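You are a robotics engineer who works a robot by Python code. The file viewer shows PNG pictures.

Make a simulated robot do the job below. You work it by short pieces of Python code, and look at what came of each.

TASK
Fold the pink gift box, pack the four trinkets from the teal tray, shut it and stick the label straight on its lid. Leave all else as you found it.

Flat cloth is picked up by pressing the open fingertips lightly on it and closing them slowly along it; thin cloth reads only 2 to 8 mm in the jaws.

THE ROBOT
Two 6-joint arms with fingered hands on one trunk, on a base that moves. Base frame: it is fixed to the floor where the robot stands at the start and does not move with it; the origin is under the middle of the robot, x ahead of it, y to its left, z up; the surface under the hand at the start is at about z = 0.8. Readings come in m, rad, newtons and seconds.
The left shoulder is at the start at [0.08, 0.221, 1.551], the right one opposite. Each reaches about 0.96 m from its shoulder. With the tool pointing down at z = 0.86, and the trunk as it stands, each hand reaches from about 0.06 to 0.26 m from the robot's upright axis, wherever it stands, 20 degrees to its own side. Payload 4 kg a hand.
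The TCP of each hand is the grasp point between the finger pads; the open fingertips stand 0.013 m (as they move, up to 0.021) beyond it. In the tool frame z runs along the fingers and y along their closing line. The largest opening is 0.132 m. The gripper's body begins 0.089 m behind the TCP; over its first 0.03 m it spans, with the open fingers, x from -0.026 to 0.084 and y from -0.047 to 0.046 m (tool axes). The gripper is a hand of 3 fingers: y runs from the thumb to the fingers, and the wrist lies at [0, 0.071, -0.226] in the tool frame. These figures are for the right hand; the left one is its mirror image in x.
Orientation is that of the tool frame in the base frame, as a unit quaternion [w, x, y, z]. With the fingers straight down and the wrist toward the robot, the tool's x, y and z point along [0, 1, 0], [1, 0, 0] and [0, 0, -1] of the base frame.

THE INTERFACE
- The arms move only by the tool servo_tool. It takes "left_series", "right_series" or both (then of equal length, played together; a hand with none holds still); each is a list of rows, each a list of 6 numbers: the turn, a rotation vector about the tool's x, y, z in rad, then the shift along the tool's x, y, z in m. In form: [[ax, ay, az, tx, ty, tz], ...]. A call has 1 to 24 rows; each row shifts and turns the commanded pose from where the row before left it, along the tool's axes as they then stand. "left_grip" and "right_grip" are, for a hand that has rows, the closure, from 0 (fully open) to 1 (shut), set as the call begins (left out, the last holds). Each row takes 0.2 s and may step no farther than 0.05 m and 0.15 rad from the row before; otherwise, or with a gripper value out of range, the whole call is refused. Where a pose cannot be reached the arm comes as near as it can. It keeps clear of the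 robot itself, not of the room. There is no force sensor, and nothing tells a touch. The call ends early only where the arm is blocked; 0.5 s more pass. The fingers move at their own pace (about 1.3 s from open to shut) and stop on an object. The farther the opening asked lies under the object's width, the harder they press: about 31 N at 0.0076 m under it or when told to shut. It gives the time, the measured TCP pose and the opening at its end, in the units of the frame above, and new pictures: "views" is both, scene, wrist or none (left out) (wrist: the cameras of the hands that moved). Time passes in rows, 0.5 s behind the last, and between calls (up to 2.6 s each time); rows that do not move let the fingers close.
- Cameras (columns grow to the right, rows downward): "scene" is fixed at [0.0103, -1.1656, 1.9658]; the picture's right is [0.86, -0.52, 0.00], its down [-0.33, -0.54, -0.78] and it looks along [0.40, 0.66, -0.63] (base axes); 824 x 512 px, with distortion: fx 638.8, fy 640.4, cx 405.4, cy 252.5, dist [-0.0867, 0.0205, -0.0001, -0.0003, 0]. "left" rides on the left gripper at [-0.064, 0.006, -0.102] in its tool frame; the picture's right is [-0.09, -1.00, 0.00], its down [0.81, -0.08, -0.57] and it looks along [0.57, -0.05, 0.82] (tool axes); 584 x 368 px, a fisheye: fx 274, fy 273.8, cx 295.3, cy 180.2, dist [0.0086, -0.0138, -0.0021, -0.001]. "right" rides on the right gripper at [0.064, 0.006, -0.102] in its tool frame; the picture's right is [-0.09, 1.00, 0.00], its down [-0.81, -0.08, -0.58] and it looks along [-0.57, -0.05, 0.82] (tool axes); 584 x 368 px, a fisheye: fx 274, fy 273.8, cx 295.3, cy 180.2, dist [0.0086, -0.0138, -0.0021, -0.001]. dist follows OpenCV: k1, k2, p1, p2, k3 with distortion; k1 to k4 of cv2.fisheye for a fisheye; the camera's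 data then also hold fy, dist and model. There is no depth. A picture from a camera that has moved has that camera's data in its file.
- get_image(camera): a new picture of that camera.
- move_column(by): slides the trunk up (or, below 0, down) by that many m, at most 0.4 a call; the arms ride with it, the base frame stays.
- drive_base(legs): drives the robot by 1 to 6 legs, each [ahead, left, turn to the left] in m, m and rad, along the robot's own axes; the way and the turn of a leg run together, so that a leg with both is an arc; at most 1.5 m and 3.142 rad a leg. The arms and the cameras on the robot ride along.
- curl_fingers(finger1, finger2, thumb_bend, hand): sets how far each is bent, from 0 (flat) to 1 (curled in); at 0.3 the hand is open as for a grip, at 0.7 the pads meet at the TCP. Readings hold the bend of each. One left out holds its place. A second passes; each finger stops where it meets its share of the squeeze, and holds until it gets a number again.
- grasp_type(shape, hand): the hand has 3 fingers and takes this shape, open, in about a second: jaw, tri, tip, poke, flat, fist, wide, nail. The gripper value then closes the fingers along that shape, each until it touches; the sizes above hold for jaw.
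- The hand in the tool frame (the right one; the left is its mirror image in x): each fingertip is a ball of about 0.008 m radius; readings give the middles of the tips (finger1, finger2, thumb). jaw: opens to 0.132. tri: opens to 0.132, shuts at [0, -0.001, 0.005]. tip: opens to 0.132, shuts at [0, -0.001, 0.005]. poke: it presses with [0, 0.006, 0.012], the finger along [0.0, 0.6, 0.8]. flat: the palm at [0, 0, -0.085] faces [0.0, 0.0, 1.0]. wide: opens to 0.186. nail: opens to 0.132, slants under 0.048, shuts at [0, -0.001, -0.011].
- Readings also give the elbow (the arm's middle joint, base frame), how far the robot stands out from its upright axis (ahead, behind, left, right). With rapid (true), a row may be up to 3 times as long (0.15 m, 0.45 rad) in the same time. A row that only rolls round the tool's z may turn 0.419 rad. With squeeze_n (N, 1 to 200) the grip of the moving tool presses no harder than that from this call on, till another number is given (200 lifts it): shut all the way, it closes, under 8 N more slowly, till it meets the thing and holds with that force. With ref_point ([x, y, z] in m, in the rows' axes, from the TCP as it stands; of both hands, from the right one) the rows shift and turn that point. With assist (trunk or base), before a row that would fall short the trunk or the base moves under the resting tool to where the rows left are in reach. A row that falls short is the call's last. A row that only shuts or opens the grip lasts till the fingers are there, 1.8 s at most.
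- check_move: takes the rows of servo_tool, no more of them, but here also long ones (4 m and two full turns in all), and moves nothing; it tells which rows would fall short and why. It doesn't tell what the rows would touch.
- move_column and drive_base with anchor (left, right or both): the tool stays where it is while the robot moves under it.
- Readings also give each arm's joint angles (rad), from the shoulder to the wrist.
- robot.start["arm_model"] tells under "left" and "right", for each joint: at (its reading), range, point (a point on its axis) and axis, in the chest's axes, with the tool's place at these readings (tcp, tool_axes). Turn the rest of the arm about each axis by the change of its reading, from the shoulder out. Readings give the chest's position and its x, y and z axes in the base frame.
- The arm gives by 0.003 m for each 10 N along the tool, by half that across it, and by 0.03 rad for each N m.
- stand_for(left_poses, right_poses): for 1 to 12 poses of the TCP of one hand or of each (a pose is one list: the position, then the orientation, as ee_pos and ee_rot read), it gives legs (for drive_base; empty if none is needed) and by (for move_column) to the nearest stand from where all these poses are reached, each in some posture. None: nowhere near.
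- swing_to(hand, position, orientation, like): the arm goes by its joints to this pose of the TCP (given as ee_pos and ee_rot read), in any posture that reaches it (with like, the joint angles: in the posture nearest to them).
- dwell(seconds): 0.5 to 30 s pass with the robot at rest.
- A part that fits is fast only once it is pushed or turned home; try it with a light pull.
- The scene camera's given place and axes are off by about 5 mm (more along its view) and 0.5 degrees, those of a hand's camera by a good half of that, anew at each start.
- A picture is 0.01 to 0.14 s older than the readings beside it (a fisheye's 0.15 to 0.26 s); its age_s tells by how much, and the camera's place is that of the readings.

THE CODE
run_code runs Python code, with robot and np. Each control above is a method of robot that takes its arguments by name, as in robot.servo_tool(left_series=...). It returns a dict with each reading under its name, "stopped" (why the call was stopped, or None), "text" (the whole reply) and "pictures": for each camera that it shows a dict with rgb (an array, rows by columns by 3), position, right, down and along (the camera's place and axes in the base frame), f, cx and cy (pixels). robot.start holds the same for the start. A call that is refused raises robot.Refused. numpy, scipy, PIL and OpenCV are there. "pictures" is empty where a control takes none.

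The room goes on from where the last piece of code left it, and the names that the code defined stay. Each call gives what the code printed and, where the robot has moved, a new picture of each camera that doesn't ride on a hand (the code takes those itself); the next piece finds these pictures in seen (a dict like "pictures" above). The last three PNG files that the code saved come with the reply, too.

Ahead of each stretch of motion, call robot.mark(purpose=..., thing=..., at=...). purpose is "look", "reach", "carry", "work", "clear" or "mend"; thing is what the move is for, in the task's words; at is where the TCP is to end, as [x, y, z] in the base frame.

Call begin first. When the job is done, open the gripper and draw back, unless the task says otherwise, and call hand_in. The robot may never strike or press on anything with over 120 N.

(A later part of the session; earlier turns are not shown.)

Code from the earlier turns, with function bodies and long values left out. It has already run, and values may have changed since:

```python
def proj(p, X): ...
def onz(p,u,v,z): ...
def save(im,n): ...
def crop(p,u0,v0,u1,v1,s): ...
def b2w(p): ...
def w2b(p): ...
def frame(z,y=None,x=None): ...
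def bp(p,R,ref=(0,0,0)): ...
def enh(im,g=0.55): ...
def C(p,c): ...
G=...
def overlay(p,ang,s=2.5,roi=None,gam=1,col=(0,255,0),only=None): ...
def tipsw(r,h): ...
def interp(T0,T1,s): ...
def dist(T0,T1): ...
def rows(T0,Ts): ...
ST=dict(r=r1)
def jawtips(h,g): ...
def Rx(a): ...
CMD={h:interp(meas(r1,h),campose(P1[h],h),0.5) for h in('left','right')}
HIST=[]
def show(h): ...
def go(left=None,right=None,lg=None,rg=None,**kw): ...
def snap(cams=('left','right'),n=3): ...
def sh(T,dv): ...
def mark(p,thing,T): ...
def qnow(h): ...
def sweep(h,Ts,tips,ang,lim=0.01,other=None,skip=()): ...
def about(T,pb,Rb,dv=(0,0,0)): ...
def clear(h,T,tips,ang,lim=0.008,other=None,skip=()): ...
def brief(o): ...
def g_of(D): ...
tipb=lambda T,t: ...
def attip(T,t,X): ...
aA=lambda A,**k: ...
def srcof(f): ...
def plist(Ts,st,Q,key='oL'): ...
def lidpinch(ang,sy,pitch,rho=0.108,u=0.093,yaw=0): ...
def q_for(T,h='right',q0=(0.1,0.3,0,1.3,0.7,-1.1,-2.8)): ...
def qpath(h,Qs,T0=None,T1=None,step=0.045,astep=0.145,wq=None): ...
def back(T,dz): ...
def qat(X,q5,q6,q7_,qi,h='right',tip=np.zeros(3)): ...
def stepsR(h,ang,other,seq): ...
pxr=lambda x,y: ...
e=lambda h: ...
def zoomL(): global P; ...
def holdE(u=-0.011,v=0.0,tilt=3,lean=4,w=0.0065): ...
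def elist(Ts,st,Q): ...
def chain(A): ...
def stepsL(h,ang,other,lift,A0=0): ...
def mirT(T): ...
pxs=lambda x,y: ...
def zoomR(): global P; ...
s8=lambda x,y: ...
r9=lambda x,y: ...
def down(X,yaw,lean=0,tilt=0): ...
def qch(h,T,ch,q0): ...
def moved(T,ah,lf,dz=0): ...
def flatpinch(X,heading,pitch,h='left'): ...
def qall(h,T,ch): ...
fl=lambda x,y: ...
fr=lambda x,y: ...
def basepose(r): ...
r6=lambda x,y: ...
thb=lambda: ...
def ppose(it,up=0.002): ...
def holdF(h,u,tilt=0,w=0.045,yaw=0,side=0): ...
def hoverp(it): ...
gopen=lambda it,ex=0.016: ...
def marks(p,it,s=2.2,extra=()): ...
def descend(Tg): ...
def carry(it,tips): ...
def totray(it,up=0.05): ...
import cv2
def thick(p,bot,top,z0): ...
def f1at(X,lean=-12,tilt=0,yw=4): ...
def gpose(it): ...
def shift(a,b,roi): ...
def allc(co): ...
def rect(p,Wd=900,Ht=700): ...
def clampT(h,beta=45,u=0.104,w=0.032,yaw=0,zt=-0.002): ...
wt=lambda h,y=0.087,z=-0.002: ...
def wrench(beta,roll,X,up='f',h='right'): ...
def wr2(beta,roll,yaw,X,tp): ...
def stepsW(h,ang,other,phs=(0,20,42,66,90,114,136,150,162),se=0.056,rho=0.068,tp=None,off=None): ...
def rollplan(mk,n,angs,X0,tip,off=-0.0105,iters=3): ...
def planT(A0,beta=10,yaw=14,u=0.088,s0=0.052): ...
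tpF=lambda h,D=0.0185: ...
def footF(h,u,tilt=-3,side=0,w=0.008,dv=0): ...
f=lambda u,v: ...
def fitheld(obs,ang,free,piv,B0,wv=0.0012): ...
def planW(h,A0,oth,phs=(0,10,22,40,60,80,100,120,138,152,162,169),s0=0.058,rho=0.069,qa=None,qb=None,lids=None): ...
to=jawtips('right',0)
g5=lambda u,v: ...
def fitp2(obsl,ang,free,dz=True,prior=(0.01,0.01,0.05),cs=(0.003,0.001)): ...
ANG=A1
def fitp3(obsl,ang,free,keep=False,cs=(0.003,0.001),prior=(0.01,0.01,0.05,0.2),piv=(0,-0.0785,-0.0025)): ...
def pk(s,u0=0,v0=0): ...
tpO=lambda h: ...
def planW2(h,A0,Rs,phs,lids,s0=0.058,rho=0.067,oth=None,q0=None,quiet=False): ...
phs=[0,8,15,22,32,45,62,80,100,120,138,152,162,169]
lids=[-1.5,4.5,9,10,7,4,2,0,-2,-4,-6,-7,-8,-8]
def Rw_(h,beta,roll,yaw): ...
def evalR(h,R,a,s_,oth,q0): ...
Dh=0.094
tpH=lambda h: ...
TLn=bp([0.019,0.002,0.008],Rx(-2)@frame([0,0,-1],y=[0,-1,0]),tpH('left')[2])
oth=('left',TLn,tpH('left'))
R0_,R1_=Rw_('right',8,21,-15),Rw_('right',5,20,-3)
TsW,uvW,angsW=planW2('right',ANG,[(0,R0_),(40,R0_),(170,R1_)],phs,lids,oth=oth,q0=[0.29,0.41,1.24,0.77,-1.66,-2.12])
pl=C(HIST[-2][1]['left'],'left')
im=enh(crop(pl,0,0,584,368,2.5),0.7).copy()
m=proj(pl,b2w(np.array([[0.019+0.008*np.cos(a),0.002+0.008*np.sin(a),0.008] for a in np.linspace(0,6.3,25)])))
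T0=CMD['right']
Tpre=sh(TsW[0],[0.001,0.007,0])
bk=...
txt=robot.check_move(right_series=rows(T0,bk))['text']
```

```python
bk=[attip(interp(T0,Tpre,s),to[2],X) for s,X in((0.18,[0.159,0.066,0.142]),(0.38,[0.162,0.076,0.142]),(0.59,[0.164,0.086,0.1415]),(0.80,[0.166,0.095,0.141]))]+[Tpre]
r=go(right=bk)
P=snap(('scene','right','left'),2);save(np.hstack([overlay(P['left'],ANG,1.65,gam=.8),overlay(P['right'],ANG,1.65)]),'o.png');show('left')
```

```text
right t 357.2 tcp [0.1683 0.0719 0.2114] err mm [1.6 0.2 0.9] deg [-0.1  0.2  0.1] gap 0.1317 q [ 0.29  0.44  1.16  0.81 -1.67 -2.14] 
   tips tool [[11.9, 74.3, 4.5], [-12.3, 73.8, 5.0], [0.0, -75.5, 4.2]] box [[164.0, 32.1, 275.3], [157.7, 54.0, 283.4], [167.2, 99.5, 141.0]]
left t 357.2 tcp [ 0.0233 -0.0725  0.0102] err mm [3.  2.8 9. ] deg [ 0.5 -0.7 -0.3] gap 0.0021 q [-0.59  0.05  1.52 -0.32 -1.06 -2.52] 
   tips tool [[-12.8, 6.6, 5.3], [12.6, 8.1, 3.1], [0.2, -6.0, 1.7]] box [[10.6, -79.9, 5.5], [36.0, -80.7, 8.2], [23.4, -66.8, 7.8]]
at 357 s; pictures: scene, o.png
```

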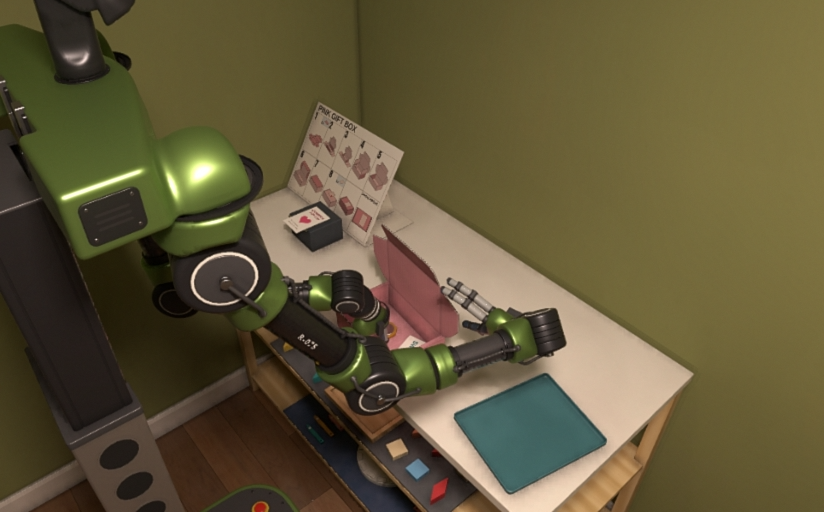

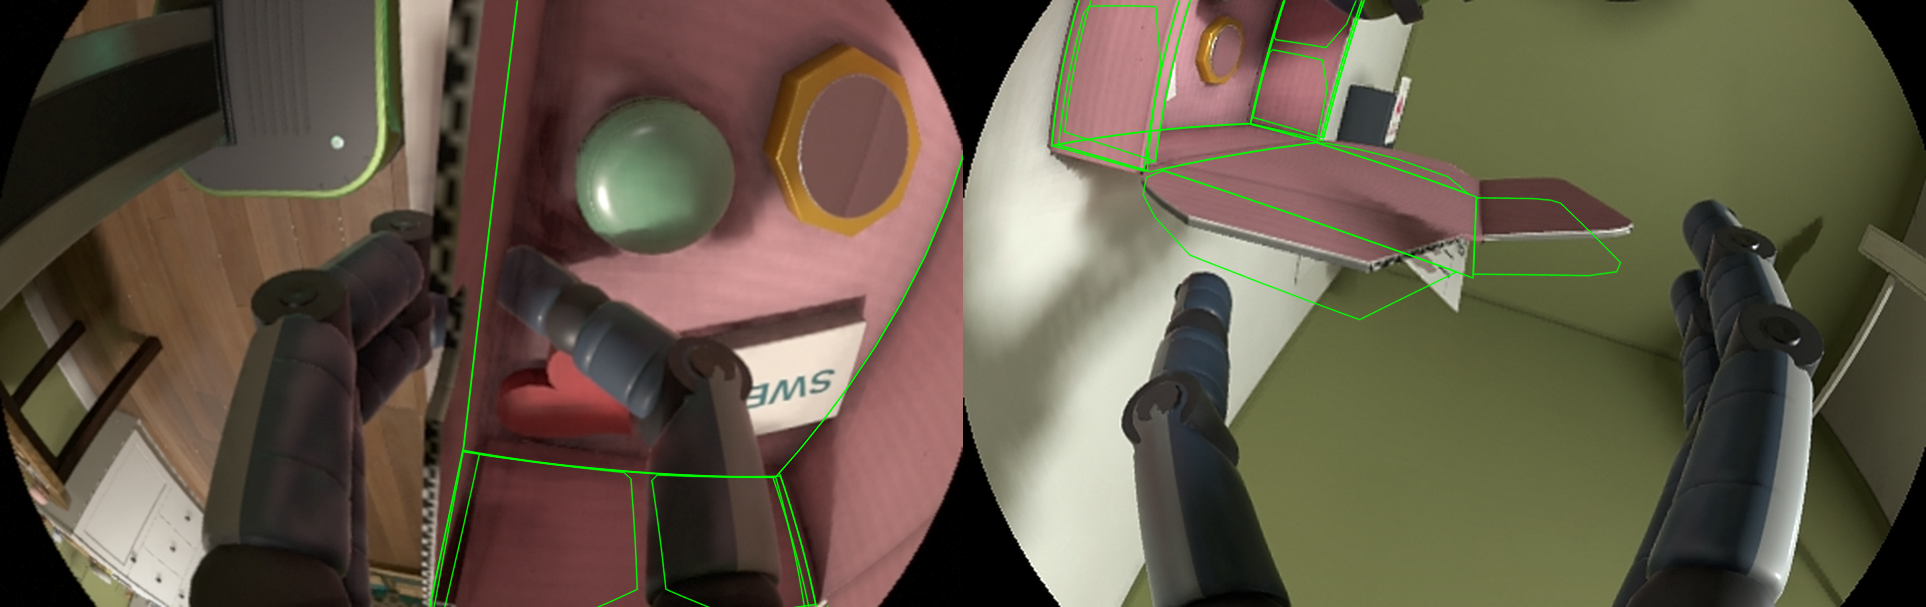

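```python
TLn=bp([0.013,0.004,0.008],Rx(-2)@frame([0,0,-1],y=[0,-1,0]),tpH('left')[2]);L0=CMD['left']
Ls=[sh(L0,[0.002,0.001,0.008]),sh(interp(L0,TLn,0.15),[0,0,0.026]),sh(interp(L0,TLn,0.55),[0,0,0.027]),sh(interp(L0,TLn,0.92),[0,0,0.018]),sh(TLn,[0,0,0.006]),sh(TLn,[0,0,-0.002]),sh(TLn,[0,0,-0.008])]
print([w2b(T[:3,3]).round(3).tolist() for T in Ls])
mark('mend','box floor: hold it down in the middle',TLn)
r=go(left=Ls,lg=g_of(Dh))
P=snap(('scene','right','left'),2);pr=P['right'];save(enh(crop(P['left'],0,0,584,368,2.2),.7),'l.png');save(enh(crop(pr,20,0,420,220,4.5),0.8),'r.png')
```

```text
[[0.022, -0.074, 0.009], [0.019, -0.071, 0.029], [0.016, -0.058, 0.035], [0.014, -0.046, 0.031], [0.013, -0.043, 0.02], [0.013, -0.043, 0.012], [0.013, -0.043, 0.006]]
left t 359.3 tcp [ 0.0134 -0.0435  0.0109] err mm [ 0.4 -0.2  5.2] deg [ 0.8 -0.4 -0. ] gap 0.0747 q [-0.56  0.06  1.49 -0.37 -0.96 -2.53] 
   tips tool [[-12.0, 46.1, 4.7], [11.5, 47.0, 6.0], [0.5, -46.5, 3.7]] box [[1.4, -89.7, 7.1], [25.0, -90.6, 6.0], [14.0, 2.9, 6.2]]
at 359 s; pictures: scene, l.png, r.png
```

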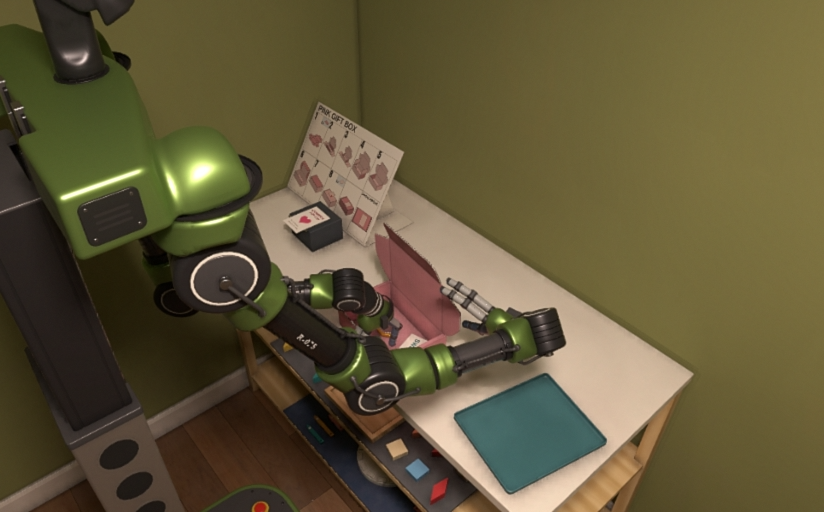

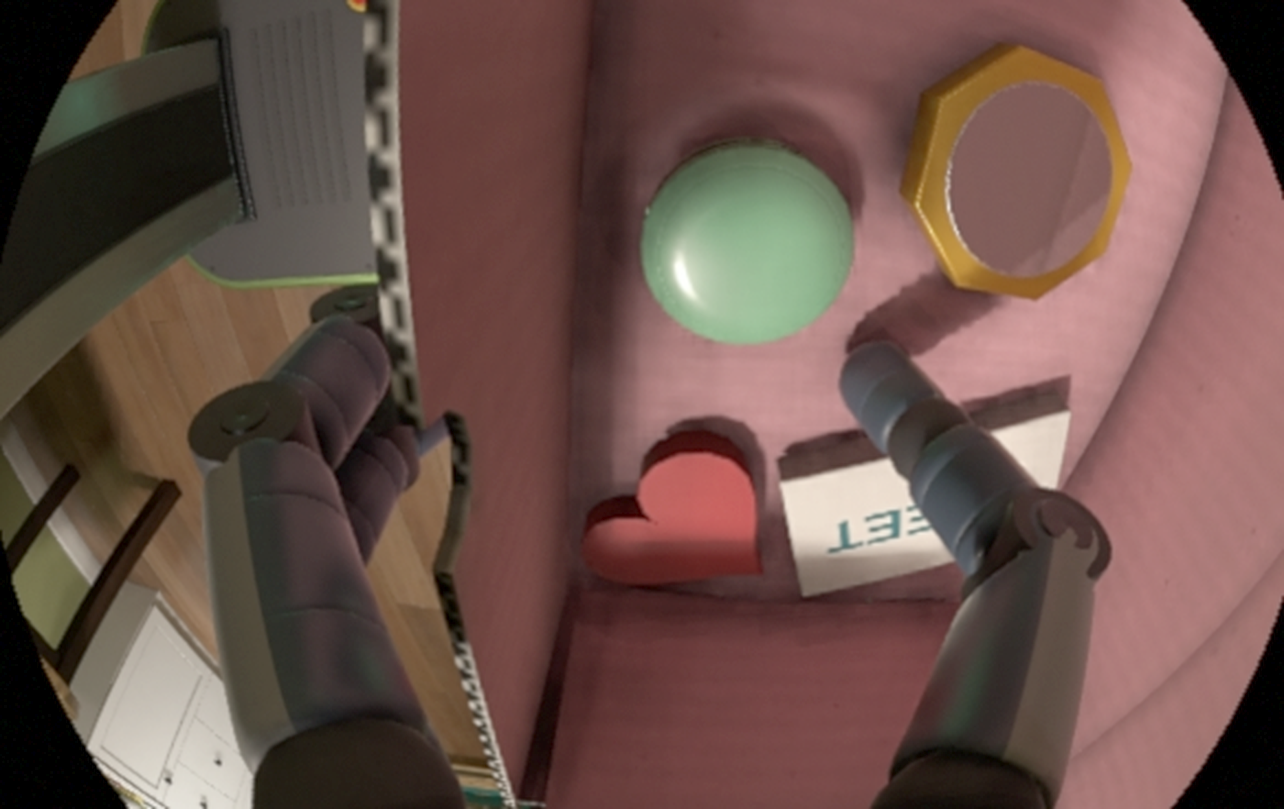

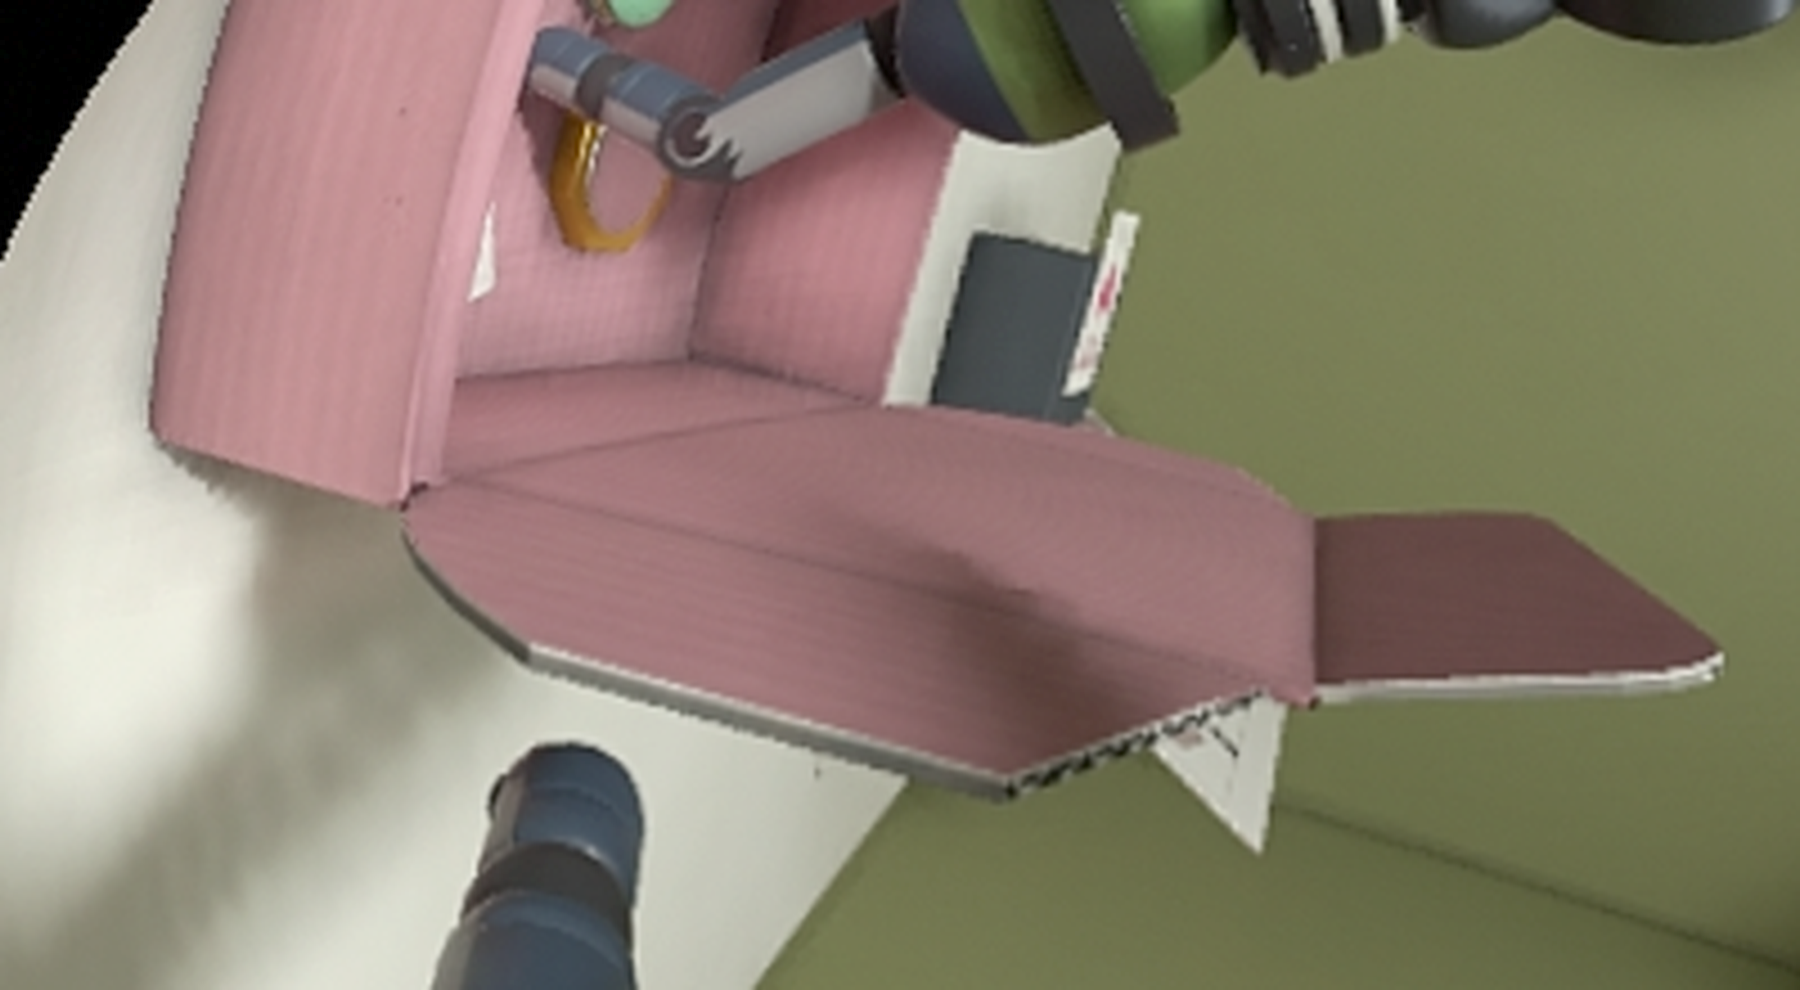

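```python
g=pk(4.5,20,0)
o4=[(pr,'wR',(G['we'],.2165),g(532,642)),(pr,'wR',(G['we'],.2695),g(1005,773)),(pr,'lid',(0.107,.30),g(1312,697)),(pr,'lid',(-0.107,.30),g(1314,520)),(pr,'tuck',(G['at']-.003,G['tk']-.01),g(1708,662)),
    (pr,'base',(-0.1095,G['b']),g(690,357)),(pr,'lid',(-0.107,.1515),g(878,406)),(pr,'base',(0.1205,G['b'],-0.0025),g(155,436)),(pr,'oR',(G['s1'],G['b'],-0.0025),g(392,506)),(pr,'wL',(-G['we'],.2695),g(1240,470))]
ANG=fitp3([o4],dict(ANG,lid=4,wR=7),['lid','tuck','wR'],keep=True,prior=(0.004,0.004,0.02,0.003))
save(overlay(pr,ANG,4.5,(20,0,420,220),0.8),'o.png')
oth=('left',CMD['left'],tpH('left'))
w0,l0=ANG['wR'],ANG['lid']
phs=[w0,13,20,28,38,50,64,80,100,120,138,152,162,169];lids=[l0,7,10,11,9,7,5,3,1,-1,-3,-4,-5,-5]
TsW,uvW,angsW=planW2('right',ANG,[(0,R0_),(40,R0_),(170,R1_)],phs,lids,s0=0.057,rho=0.066,oth=oth,q0=[0.29,0.41,1.24,0.77,-1.66,-2.12]);show('right')
```

```text
box [ 0.5614 -0.2134  0.8059] 3.69 moved [-1.3  5.8  0. ] tip -0.0 {'lid': 4.3, 'tuck': 19.9, 'wR': 3.9} res [1.  0.9 1.6 2.2 3.2 1.5 1.4 3.9 0.5 0.2]
3.9285781238165316 4.333164545474995 [0.164  0.2175] [0.1646 0.0816 0.1404] [ 0.29  0.4   1.22  0.81 -1.68 -2.13] wR:th_tip=2@None
13 7 [0.1627 0.2171] [0.1637 0.0697 0.1392] [ 0.29  0.37  1.27  0.81 -1.7  -2.12] wR:th_tip=3@None
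20 10 [0.1618 0.2167] [0.162  0.0599 0.1372] [ 0.3   0.34  1.31  0.81 -1.7  -2.12] wR:th_tip=3@None
28 11 [0.1606 0.2166] [0.1593 0.0519 0.1356] [ 0.29  0.31  1.34  0.81 -1.71 -2.11] wR:th_tip=2@None
38 9 [0.1592 0.2168] [0.1546 0.0461 0.1356] [ 0.29  0.29  1.37  0.81 -1.71 -2.1 ] wR:th_tip=2@None
50 7 [0.1577 0.217 ] [0.1476 0.0401 0.136 ] [ 0.28  0.26  1.41  0.81 -1.7  -2.07] wR:th_tip=3@None
64 5 [0.1559 0.2171] [0.1379 0.035  0.137 ] [ 0.26  0.23  1.45  0.82 -1.68 -2.04] wR:th_tip=3@None
80 3 [0.1539 0.2172] [0.1255 0.0323 0.1384] [ 0.24  0.21  1.49  0.82 -1.66 -2.  ] wR:th_tip=2@None
100 1 [0.1513 0.2171] [0.1096 0.0334 0.1399] [ 0.21  0.19  1.51  0.82 -1.62 -1.95] wR:th_tip=2@None
120 -1 [0.1487 0.217 ] [0.0952 0.0398 0.1411] [ 0.18  0.18  1.52  0.83 -1.58 -1.9 ] wR:th_tip=3@None
138 -3 [0.1464 0.2168] [0.0847 0.0493 0.1417] [ 0.15  0.19  1.5   0.82 -1.54 -1.87] lid:th_2=26@None wR:th_tip=2@None
152 -4 [0.1446 0.2167] [0.0787 0.0577 0.1415] [ 0.14  0.2   1.48  0.82 -1.51 -1.85] lid:th_2=18@None wR:th_tip=3@None
162 -5 [0.1434 0.2165] [0.0757 0.0645 0.1411] [ 0.13  0.21  1.47  0.82 -1.49 -1.83] lid:th_2=13@None wR:th_tip=3@None
169 -5 [0.1425 0.2165] [0.0742 0.0687 0.1406] [ 0.13  0.22  1.46  0.82 -1.48 -1.83] lid:th_2=9@None wR:th_2=3@None
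right t 359.3 tcp [0.1691 0.0659 0.2111] err mm [ 1.1 -0.2  0.6] deg [0.  0.  0.2] gap 0.1317 q [ 0.29  0.44  1.16  0.8  -1.67 -2.14] 
   tips tool [[11.9, 74.3, 4.5], [-12.3, 73.8, 5.0], [0.0, -75.5, 4.2]] box [[164.6, 26.1, 274.9], [158.2, 47.9, 283.1], [168.1, 93.7, 140.8]]
at 359 s; pictures: o.png
```

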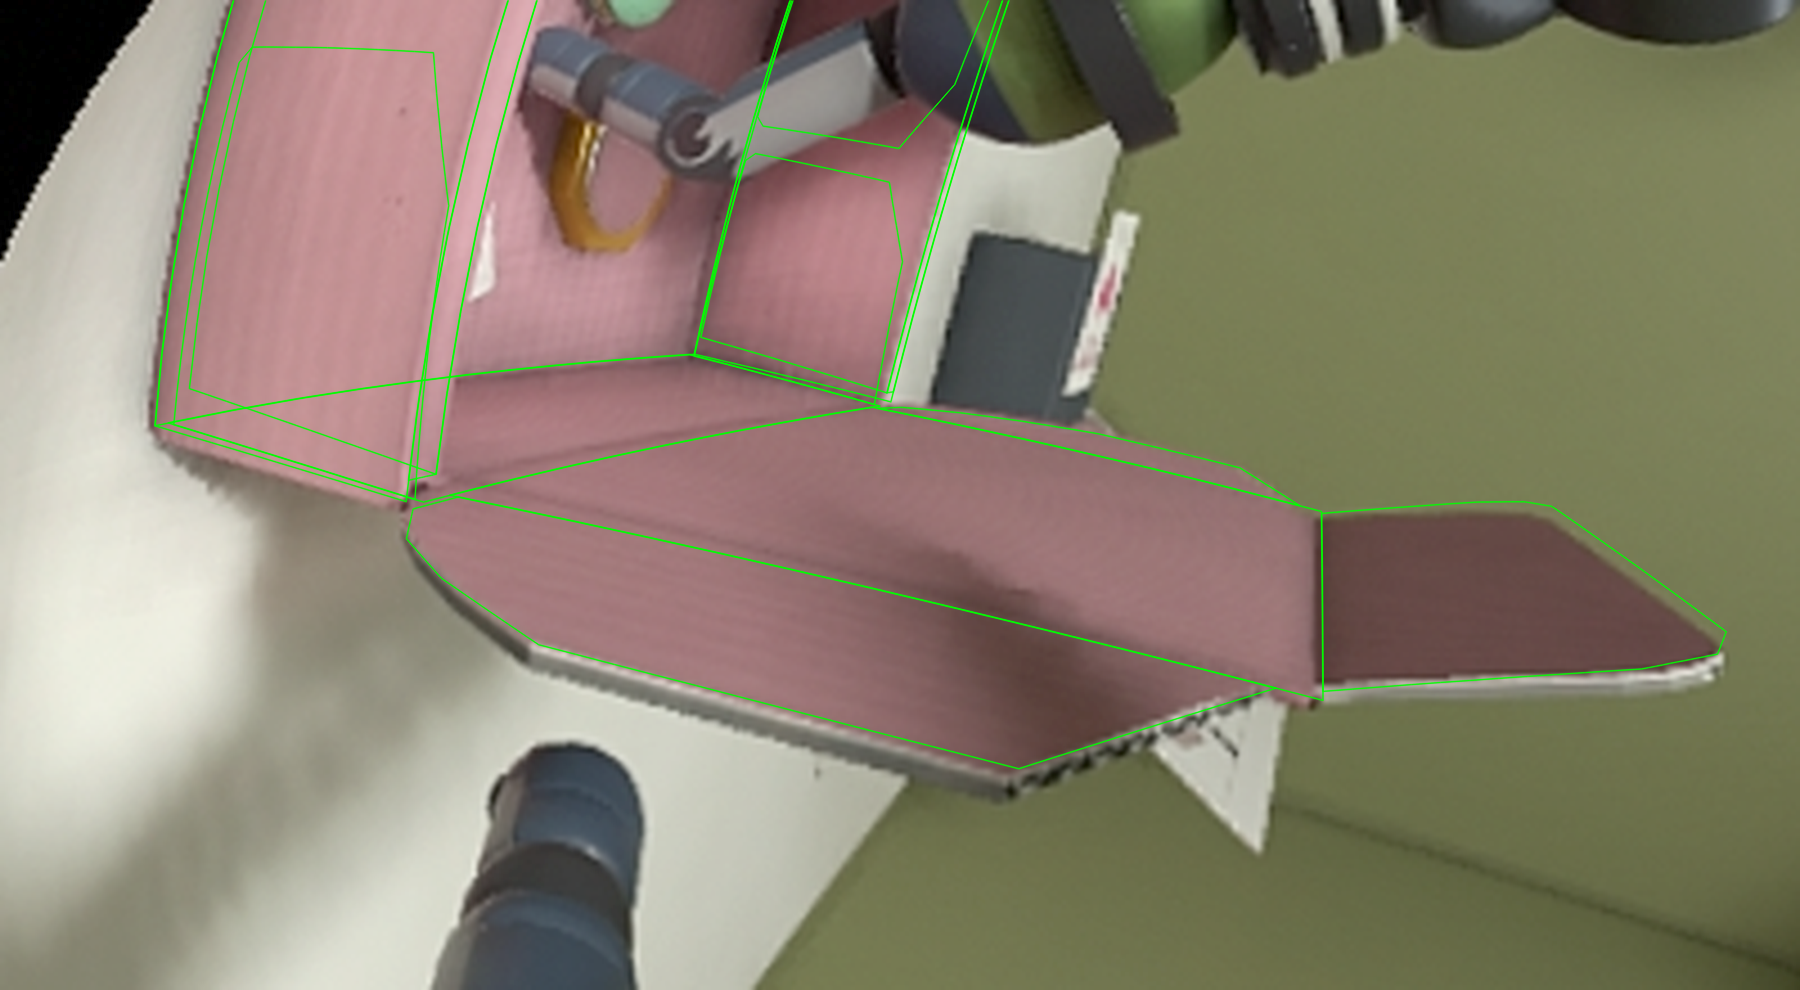

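```python
o4+=[(pr,'lid',(0.107,.1515),g(455,481))]
ANG=fitp3([o4],ANG,['lid','tuck','wR','B'],keep=True,prior=(0.004,0.004,0.02,0.003))
w0,l0=ANG['wR'],ANG['lid']
phs=[w0,13,20,28,38,50,64,80,100,120,138,152,162,169];lids=[l0,l0+3,l0+6,l0+7,l0+6,l0+4,l0+2,l0,l0-2,l0-4,l0-6,l0-7,l0-8,l0-8]
TsW,uvW,angsW=planW2('right',ANG,[(0,R0_),(40,R0_),(170,R1_)],phs,lids,s0=0.0565,rho=0.066,oth=oth,q0=[0.29,0.41,1.24,0.77,-1.66,-2.12],quiet=True)
print(dist(CMD['right'],TsW[0]))
Xth=w2b(tipsw(ST['r'],'left'))[2];TLh=about(CMD['left'],Xth,Rx(-2),[0,0,-0.004])
mark('work','right wing of the lid: fold it',TsW[-1])
r=go(left=[TLh],right=TsW[:4])
P=snap(('scene','right','left'),2);pr=P['right'];save(overlay(pr,angsW[3],4.5,(20,0,420,260),0.8),'o.png')
```

```text
box [ 0.5626 -0.2124  0.8059] 3.4 moved [-0.9  1.2  0. ] tip -0.1 {'lid': 1.1, 'tuck': 20.3, 'wR': 2.5, 'B': 91.3} res [0.6 0.6 1.1 1.8 3.4 1.7 1.1 3.5 0.8 0.1 0.9]
(np.float64(0.012972098257099374), 0.0)
left t 360.8 tcp [ 0.0162 -0.0505  0.0127] err mm [ 0.6 -0.3  9.4] deg [ 2.  -0.3  0.2] gap 0.0748 q [-0.56  0.07  1.48 -0.35 -0.98 -2.53] 
   tips tool [[-12.0, 46.1, 4.7], [11.5, 47.0, 6.0], [0.5, -46.5, 3.7]] box [[4.7, -96.9, 9.6], [28.2, -97.6, 8.4], [16.3, -4.2, 7.4]]
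right t 360.8 tcp [0.1589 0.0213 0.2062] err mm [-0.6 -0.7  0.5] deg [ 0.3  0.  -0.1] gap 0.1303 q [ 0.29  0.3   1.35  0.81 -1.7  -2.11] 
   tips tool [[11.9, 74.3, 4.5], [-12.3, 73.8, 5.0], [0.2, -76.0, 3.0]] box [[154.5, -18.9, 269.8], [148.1, 3.0, 278.1], [159.1, 49.7, 135.6]]
at 361 s; pictures: scene, o.png
```

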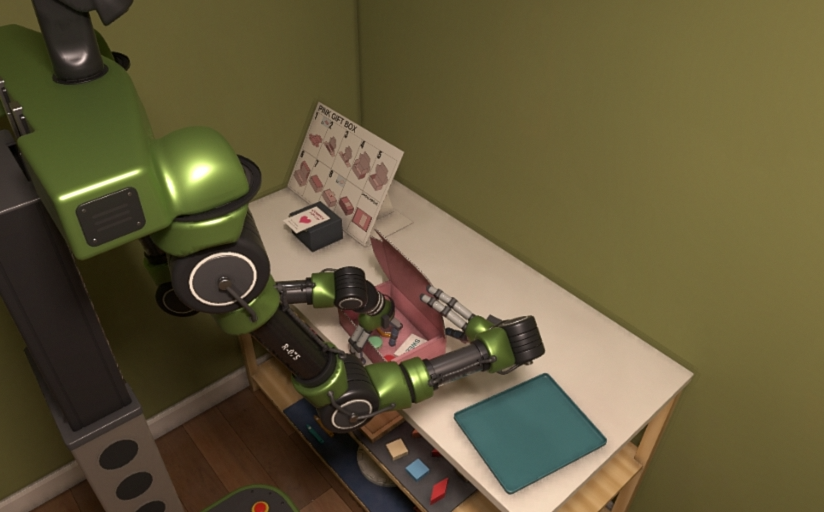

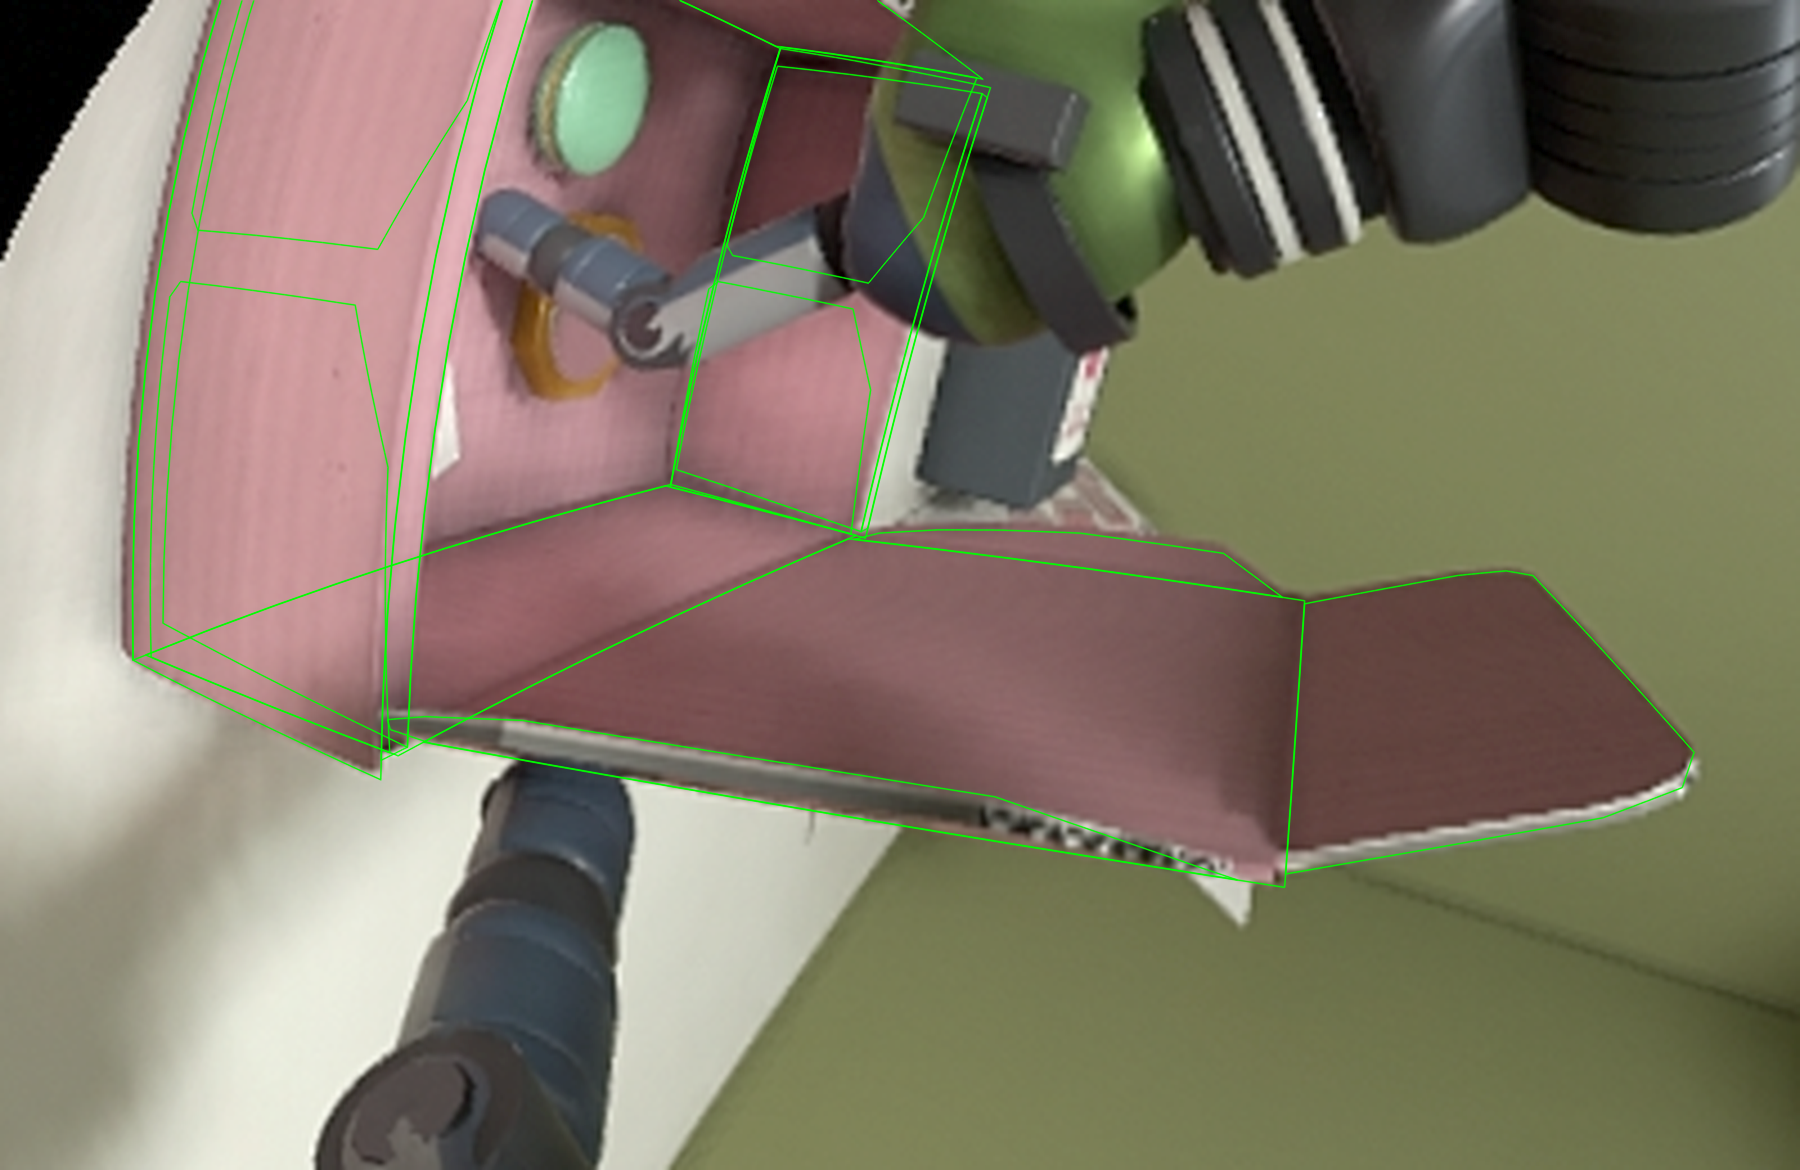

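```python
r=go(right=TsW[4:8])
P=snap(('scene','right','left'),2);pr=P['right'];save(overlay(pr,angsW[7],4,(20,0,460,300),0.8),'o.png');show('left')
```

```text
right t 362.3 tcp [0.1255 0.0015 0.2086] err mm [-0.1 -0.8  0.7] deg [ 0.1 -0.  -0. ] gap 0.1315 q [ 0.24  0.2   1.49  0.82 -1.66 -2.  ] 
   tips tool [[11.9, 74.3, 4.5], [-12.3, 73.8, 5.0], [0.6, -74.8, 3.7]] box [[119.6, -37.6, 272.8], [114.6, -15.4, 280.8], [125.7, 28.0, 138.6]]
left t 362.3 tcp [ 0.0163 -0.0524  0.0129] err mm [ 0.7 -2.2  9.6] deg [ 2.  -0.3  0.2] gap 0.0773 q [-0.56  0.07  1.48 -0.35 -0.98 -2.54] 
   tips tool [[-12.0, 46.1, 4.7], [11.5, 47.0, 6.0], [0.5, -46.9, 5.3]] box [[4.8, -98.8, 9.8], [28.3, -99.5, 8.6], [16.4, -5.8, 5.9]]
at 362 s; pictures: scene, o.png
```

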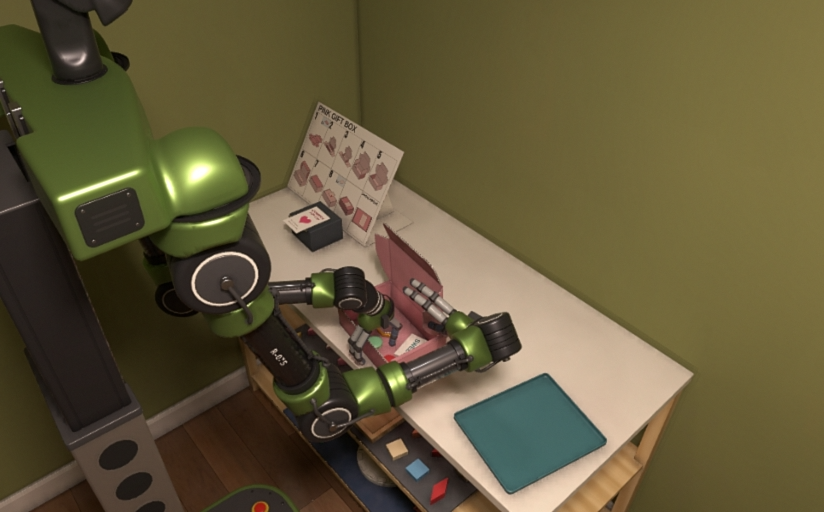

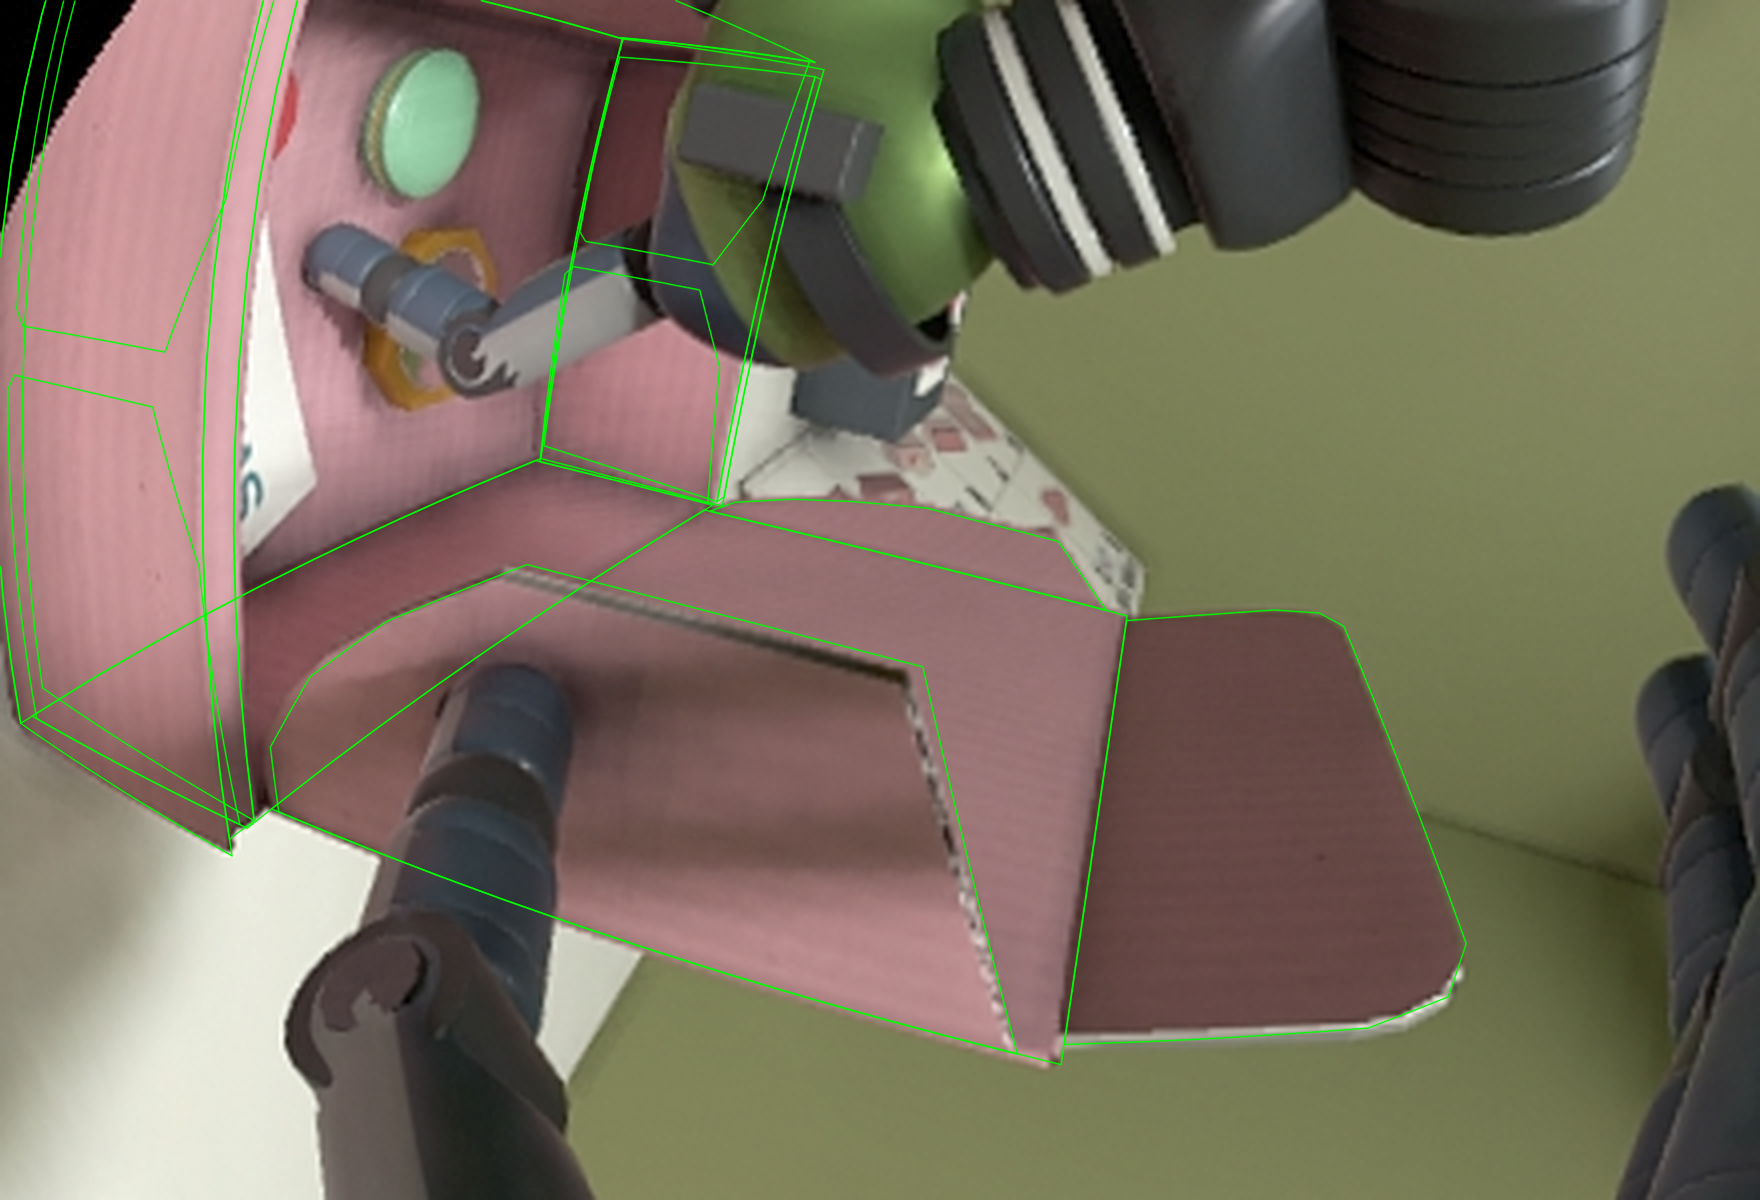

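```python
r=go(right=TsW[8:])
P=snap(('scene','right','left'),2);pr=P['right'];save(overlay(pr,angsW[-1],3.4,(20,0,560,330),0.8),'o.png');show('left')
```

```text
right t 364.3 tcp [0.073  0.0395 0.2118] err mm [-0.8  0.1  0.9] deg [ 0.  -0.1  0. ] gap 0.131 q [ 0.13  0.21  1.47  0.82 -1.48 -1.82] 
   tips tool [[11.9, 74.3, 4.5], [-12.3, 73.8, 5.0], [0.5, -72.7, 5.5]] box [[64.1, 2.5, 276.9], [62.2, 25.3, 284.6], [72.6, 64.0, 143.1]]
left t 364.3 tcp [ 0.0168 -0.048   0.0128] err mm [1.3 2.3 9.5] deg [ 2.  -0.4  0.1] gap 0.0801 q [-0.56  0.07  1.48 -0.35 -0.97 -2.54] 
   tips tool [[-12.0, 46.1, 4.7], [11.5, 47.0, 6.0], [0.4, -51.1, 4.1]] box [[5.2, -94.3, 9.6], [28.7, -95.1, 8.5], [16.9, 3.0, 7.0]]
at 364 s; pictures: scene, o.png
```

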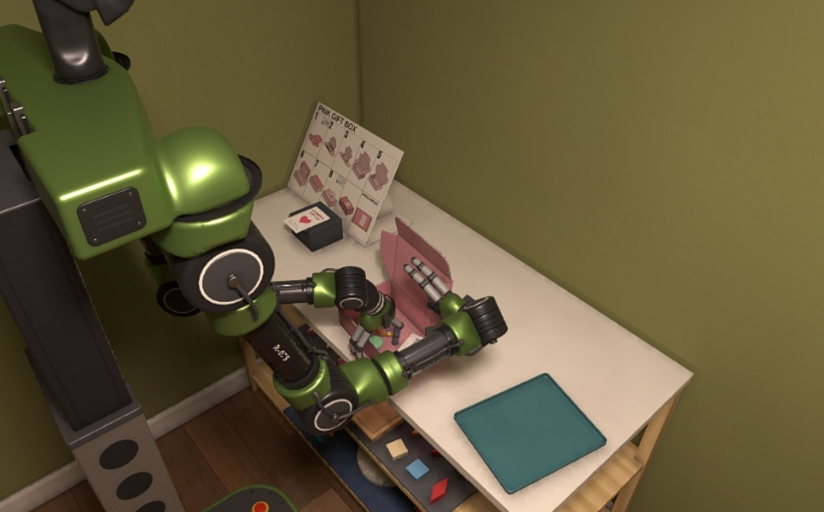

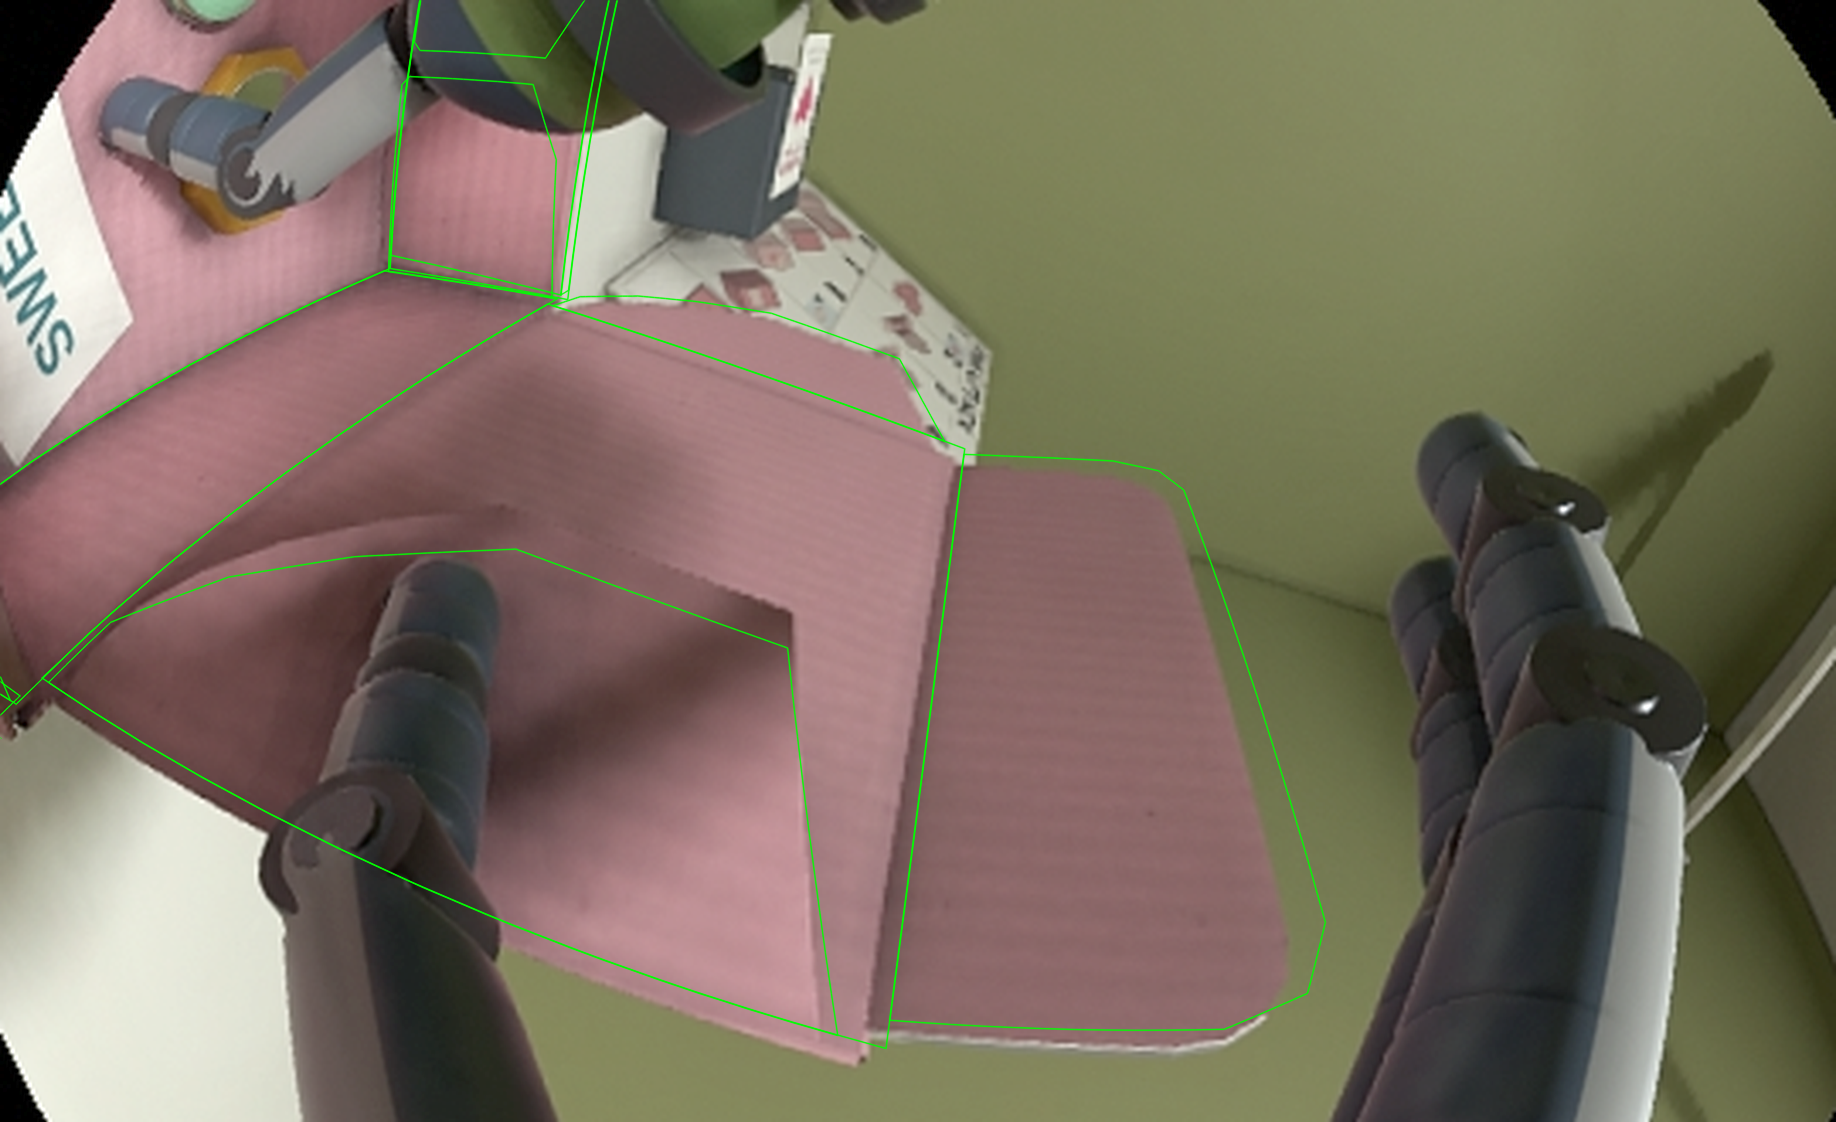

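```python
g=pk(3.4,20,0)
o5=[(pr,'wR',(G['we'],.2165,-0.002),g(513,510)),(pr,'wR',(G['we'],.2695,-0.002),g(791,611)),(pr,'lid',(0.107,.30),g(864,1056)),(pr,'lid',(-0.107,.30),g(956,464)),(pr,'tuck',(G['at']-.02,G['tk']),g(1288,950)),
    (pr,'base',(-0.1095,G['b']),g(380,272)),(pr,'lid',(-0.107,.1515),g(545,312)),(pr,'wR',(0.107,.1535,-0.002),g(50,700)),(pr,'wR',(0.107,.293,-0.002),g(820,1035)),(pr,'wL',(-G['we'],.2695),g(888,362))]
A5=fitp3([o5],angsW[-1],['lid','tuck','wR','B'],prior=(0.004,0.004,0.02,0.003))
```

```text
box [ 0.5634 -0.2112  0.8059] 3.91 moved [-1.2  0.9  0. ] tip -0.1 {'lid': -3.7, 'tuck': 17.1, 'wR': 156.0, 'B': 88.0} res [1.7 0.6 0.5 2.  0.3 1.2 0.5 1.8 1.9 1.6]
at 364 s; pictures: none, as the robot has not moved
```

```python
Tx=sh(TsW[-1],[-0.001,0.004,0])
Ts=[Tx]*15+[TsW[-1],TsW[-2],TsW[-3],TsW[-4],TsW[-5],interp(TsW[-5],TsW[-6],0.6),interp(TsW[-6],TsW[-7],0.1),interp(TsW[-6],TsW[-7],0.7),sh(TsW[-7],[0.012,-0.002,0.002])]
print(len(Ts))
r=go(right=Ts)
P=snap(('scene','right','left'),2);pr=P['right'];save(overlay(pr,dict(ANG,wR=88,lid=0,B=90),3.4,(20,0,560,330),0.8),'o.png');show('left')
```

```text
24
right t 369.9 tcp [0.1373 0.0007 0.2098] err mm [-0.2  0.4 -0.1] deg [ 0.1  0.2 -0.1] gap 0.1316 q [ 0.26  0.2   1.49  0.83 -1.68 -2.01] 
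   tips tool [[11.9, 74.3, 4.5], [-12.3, 73.8, 5.0], [-0.5, -75.5, 3.9]] box [[131.7, -38.5, 274.0], [126.8, -16.3, 282.1], [136.9, 28.5, 139.5]]
left t 369.9 tcp [ 0.0173 -0.0499  0.0126] err mm [1.8 0.3 9.3] deg [ 1.9 -0.4 -0.1] gap 0.0764 q [-0.56  0.07  1.48 -0.35 -0.98 -2.54] 
   tips tool [[-12.0, 46.1, 4.7], [11.5, 47.0, 6.0], [0.2, -47.9, 4.0]] box [[5.6, -96.2, 9.5], [29.1, -97.0, 8.4], [17.4, -2.2, 6.8]]
at 370 s; pictures: scene, o.png
```

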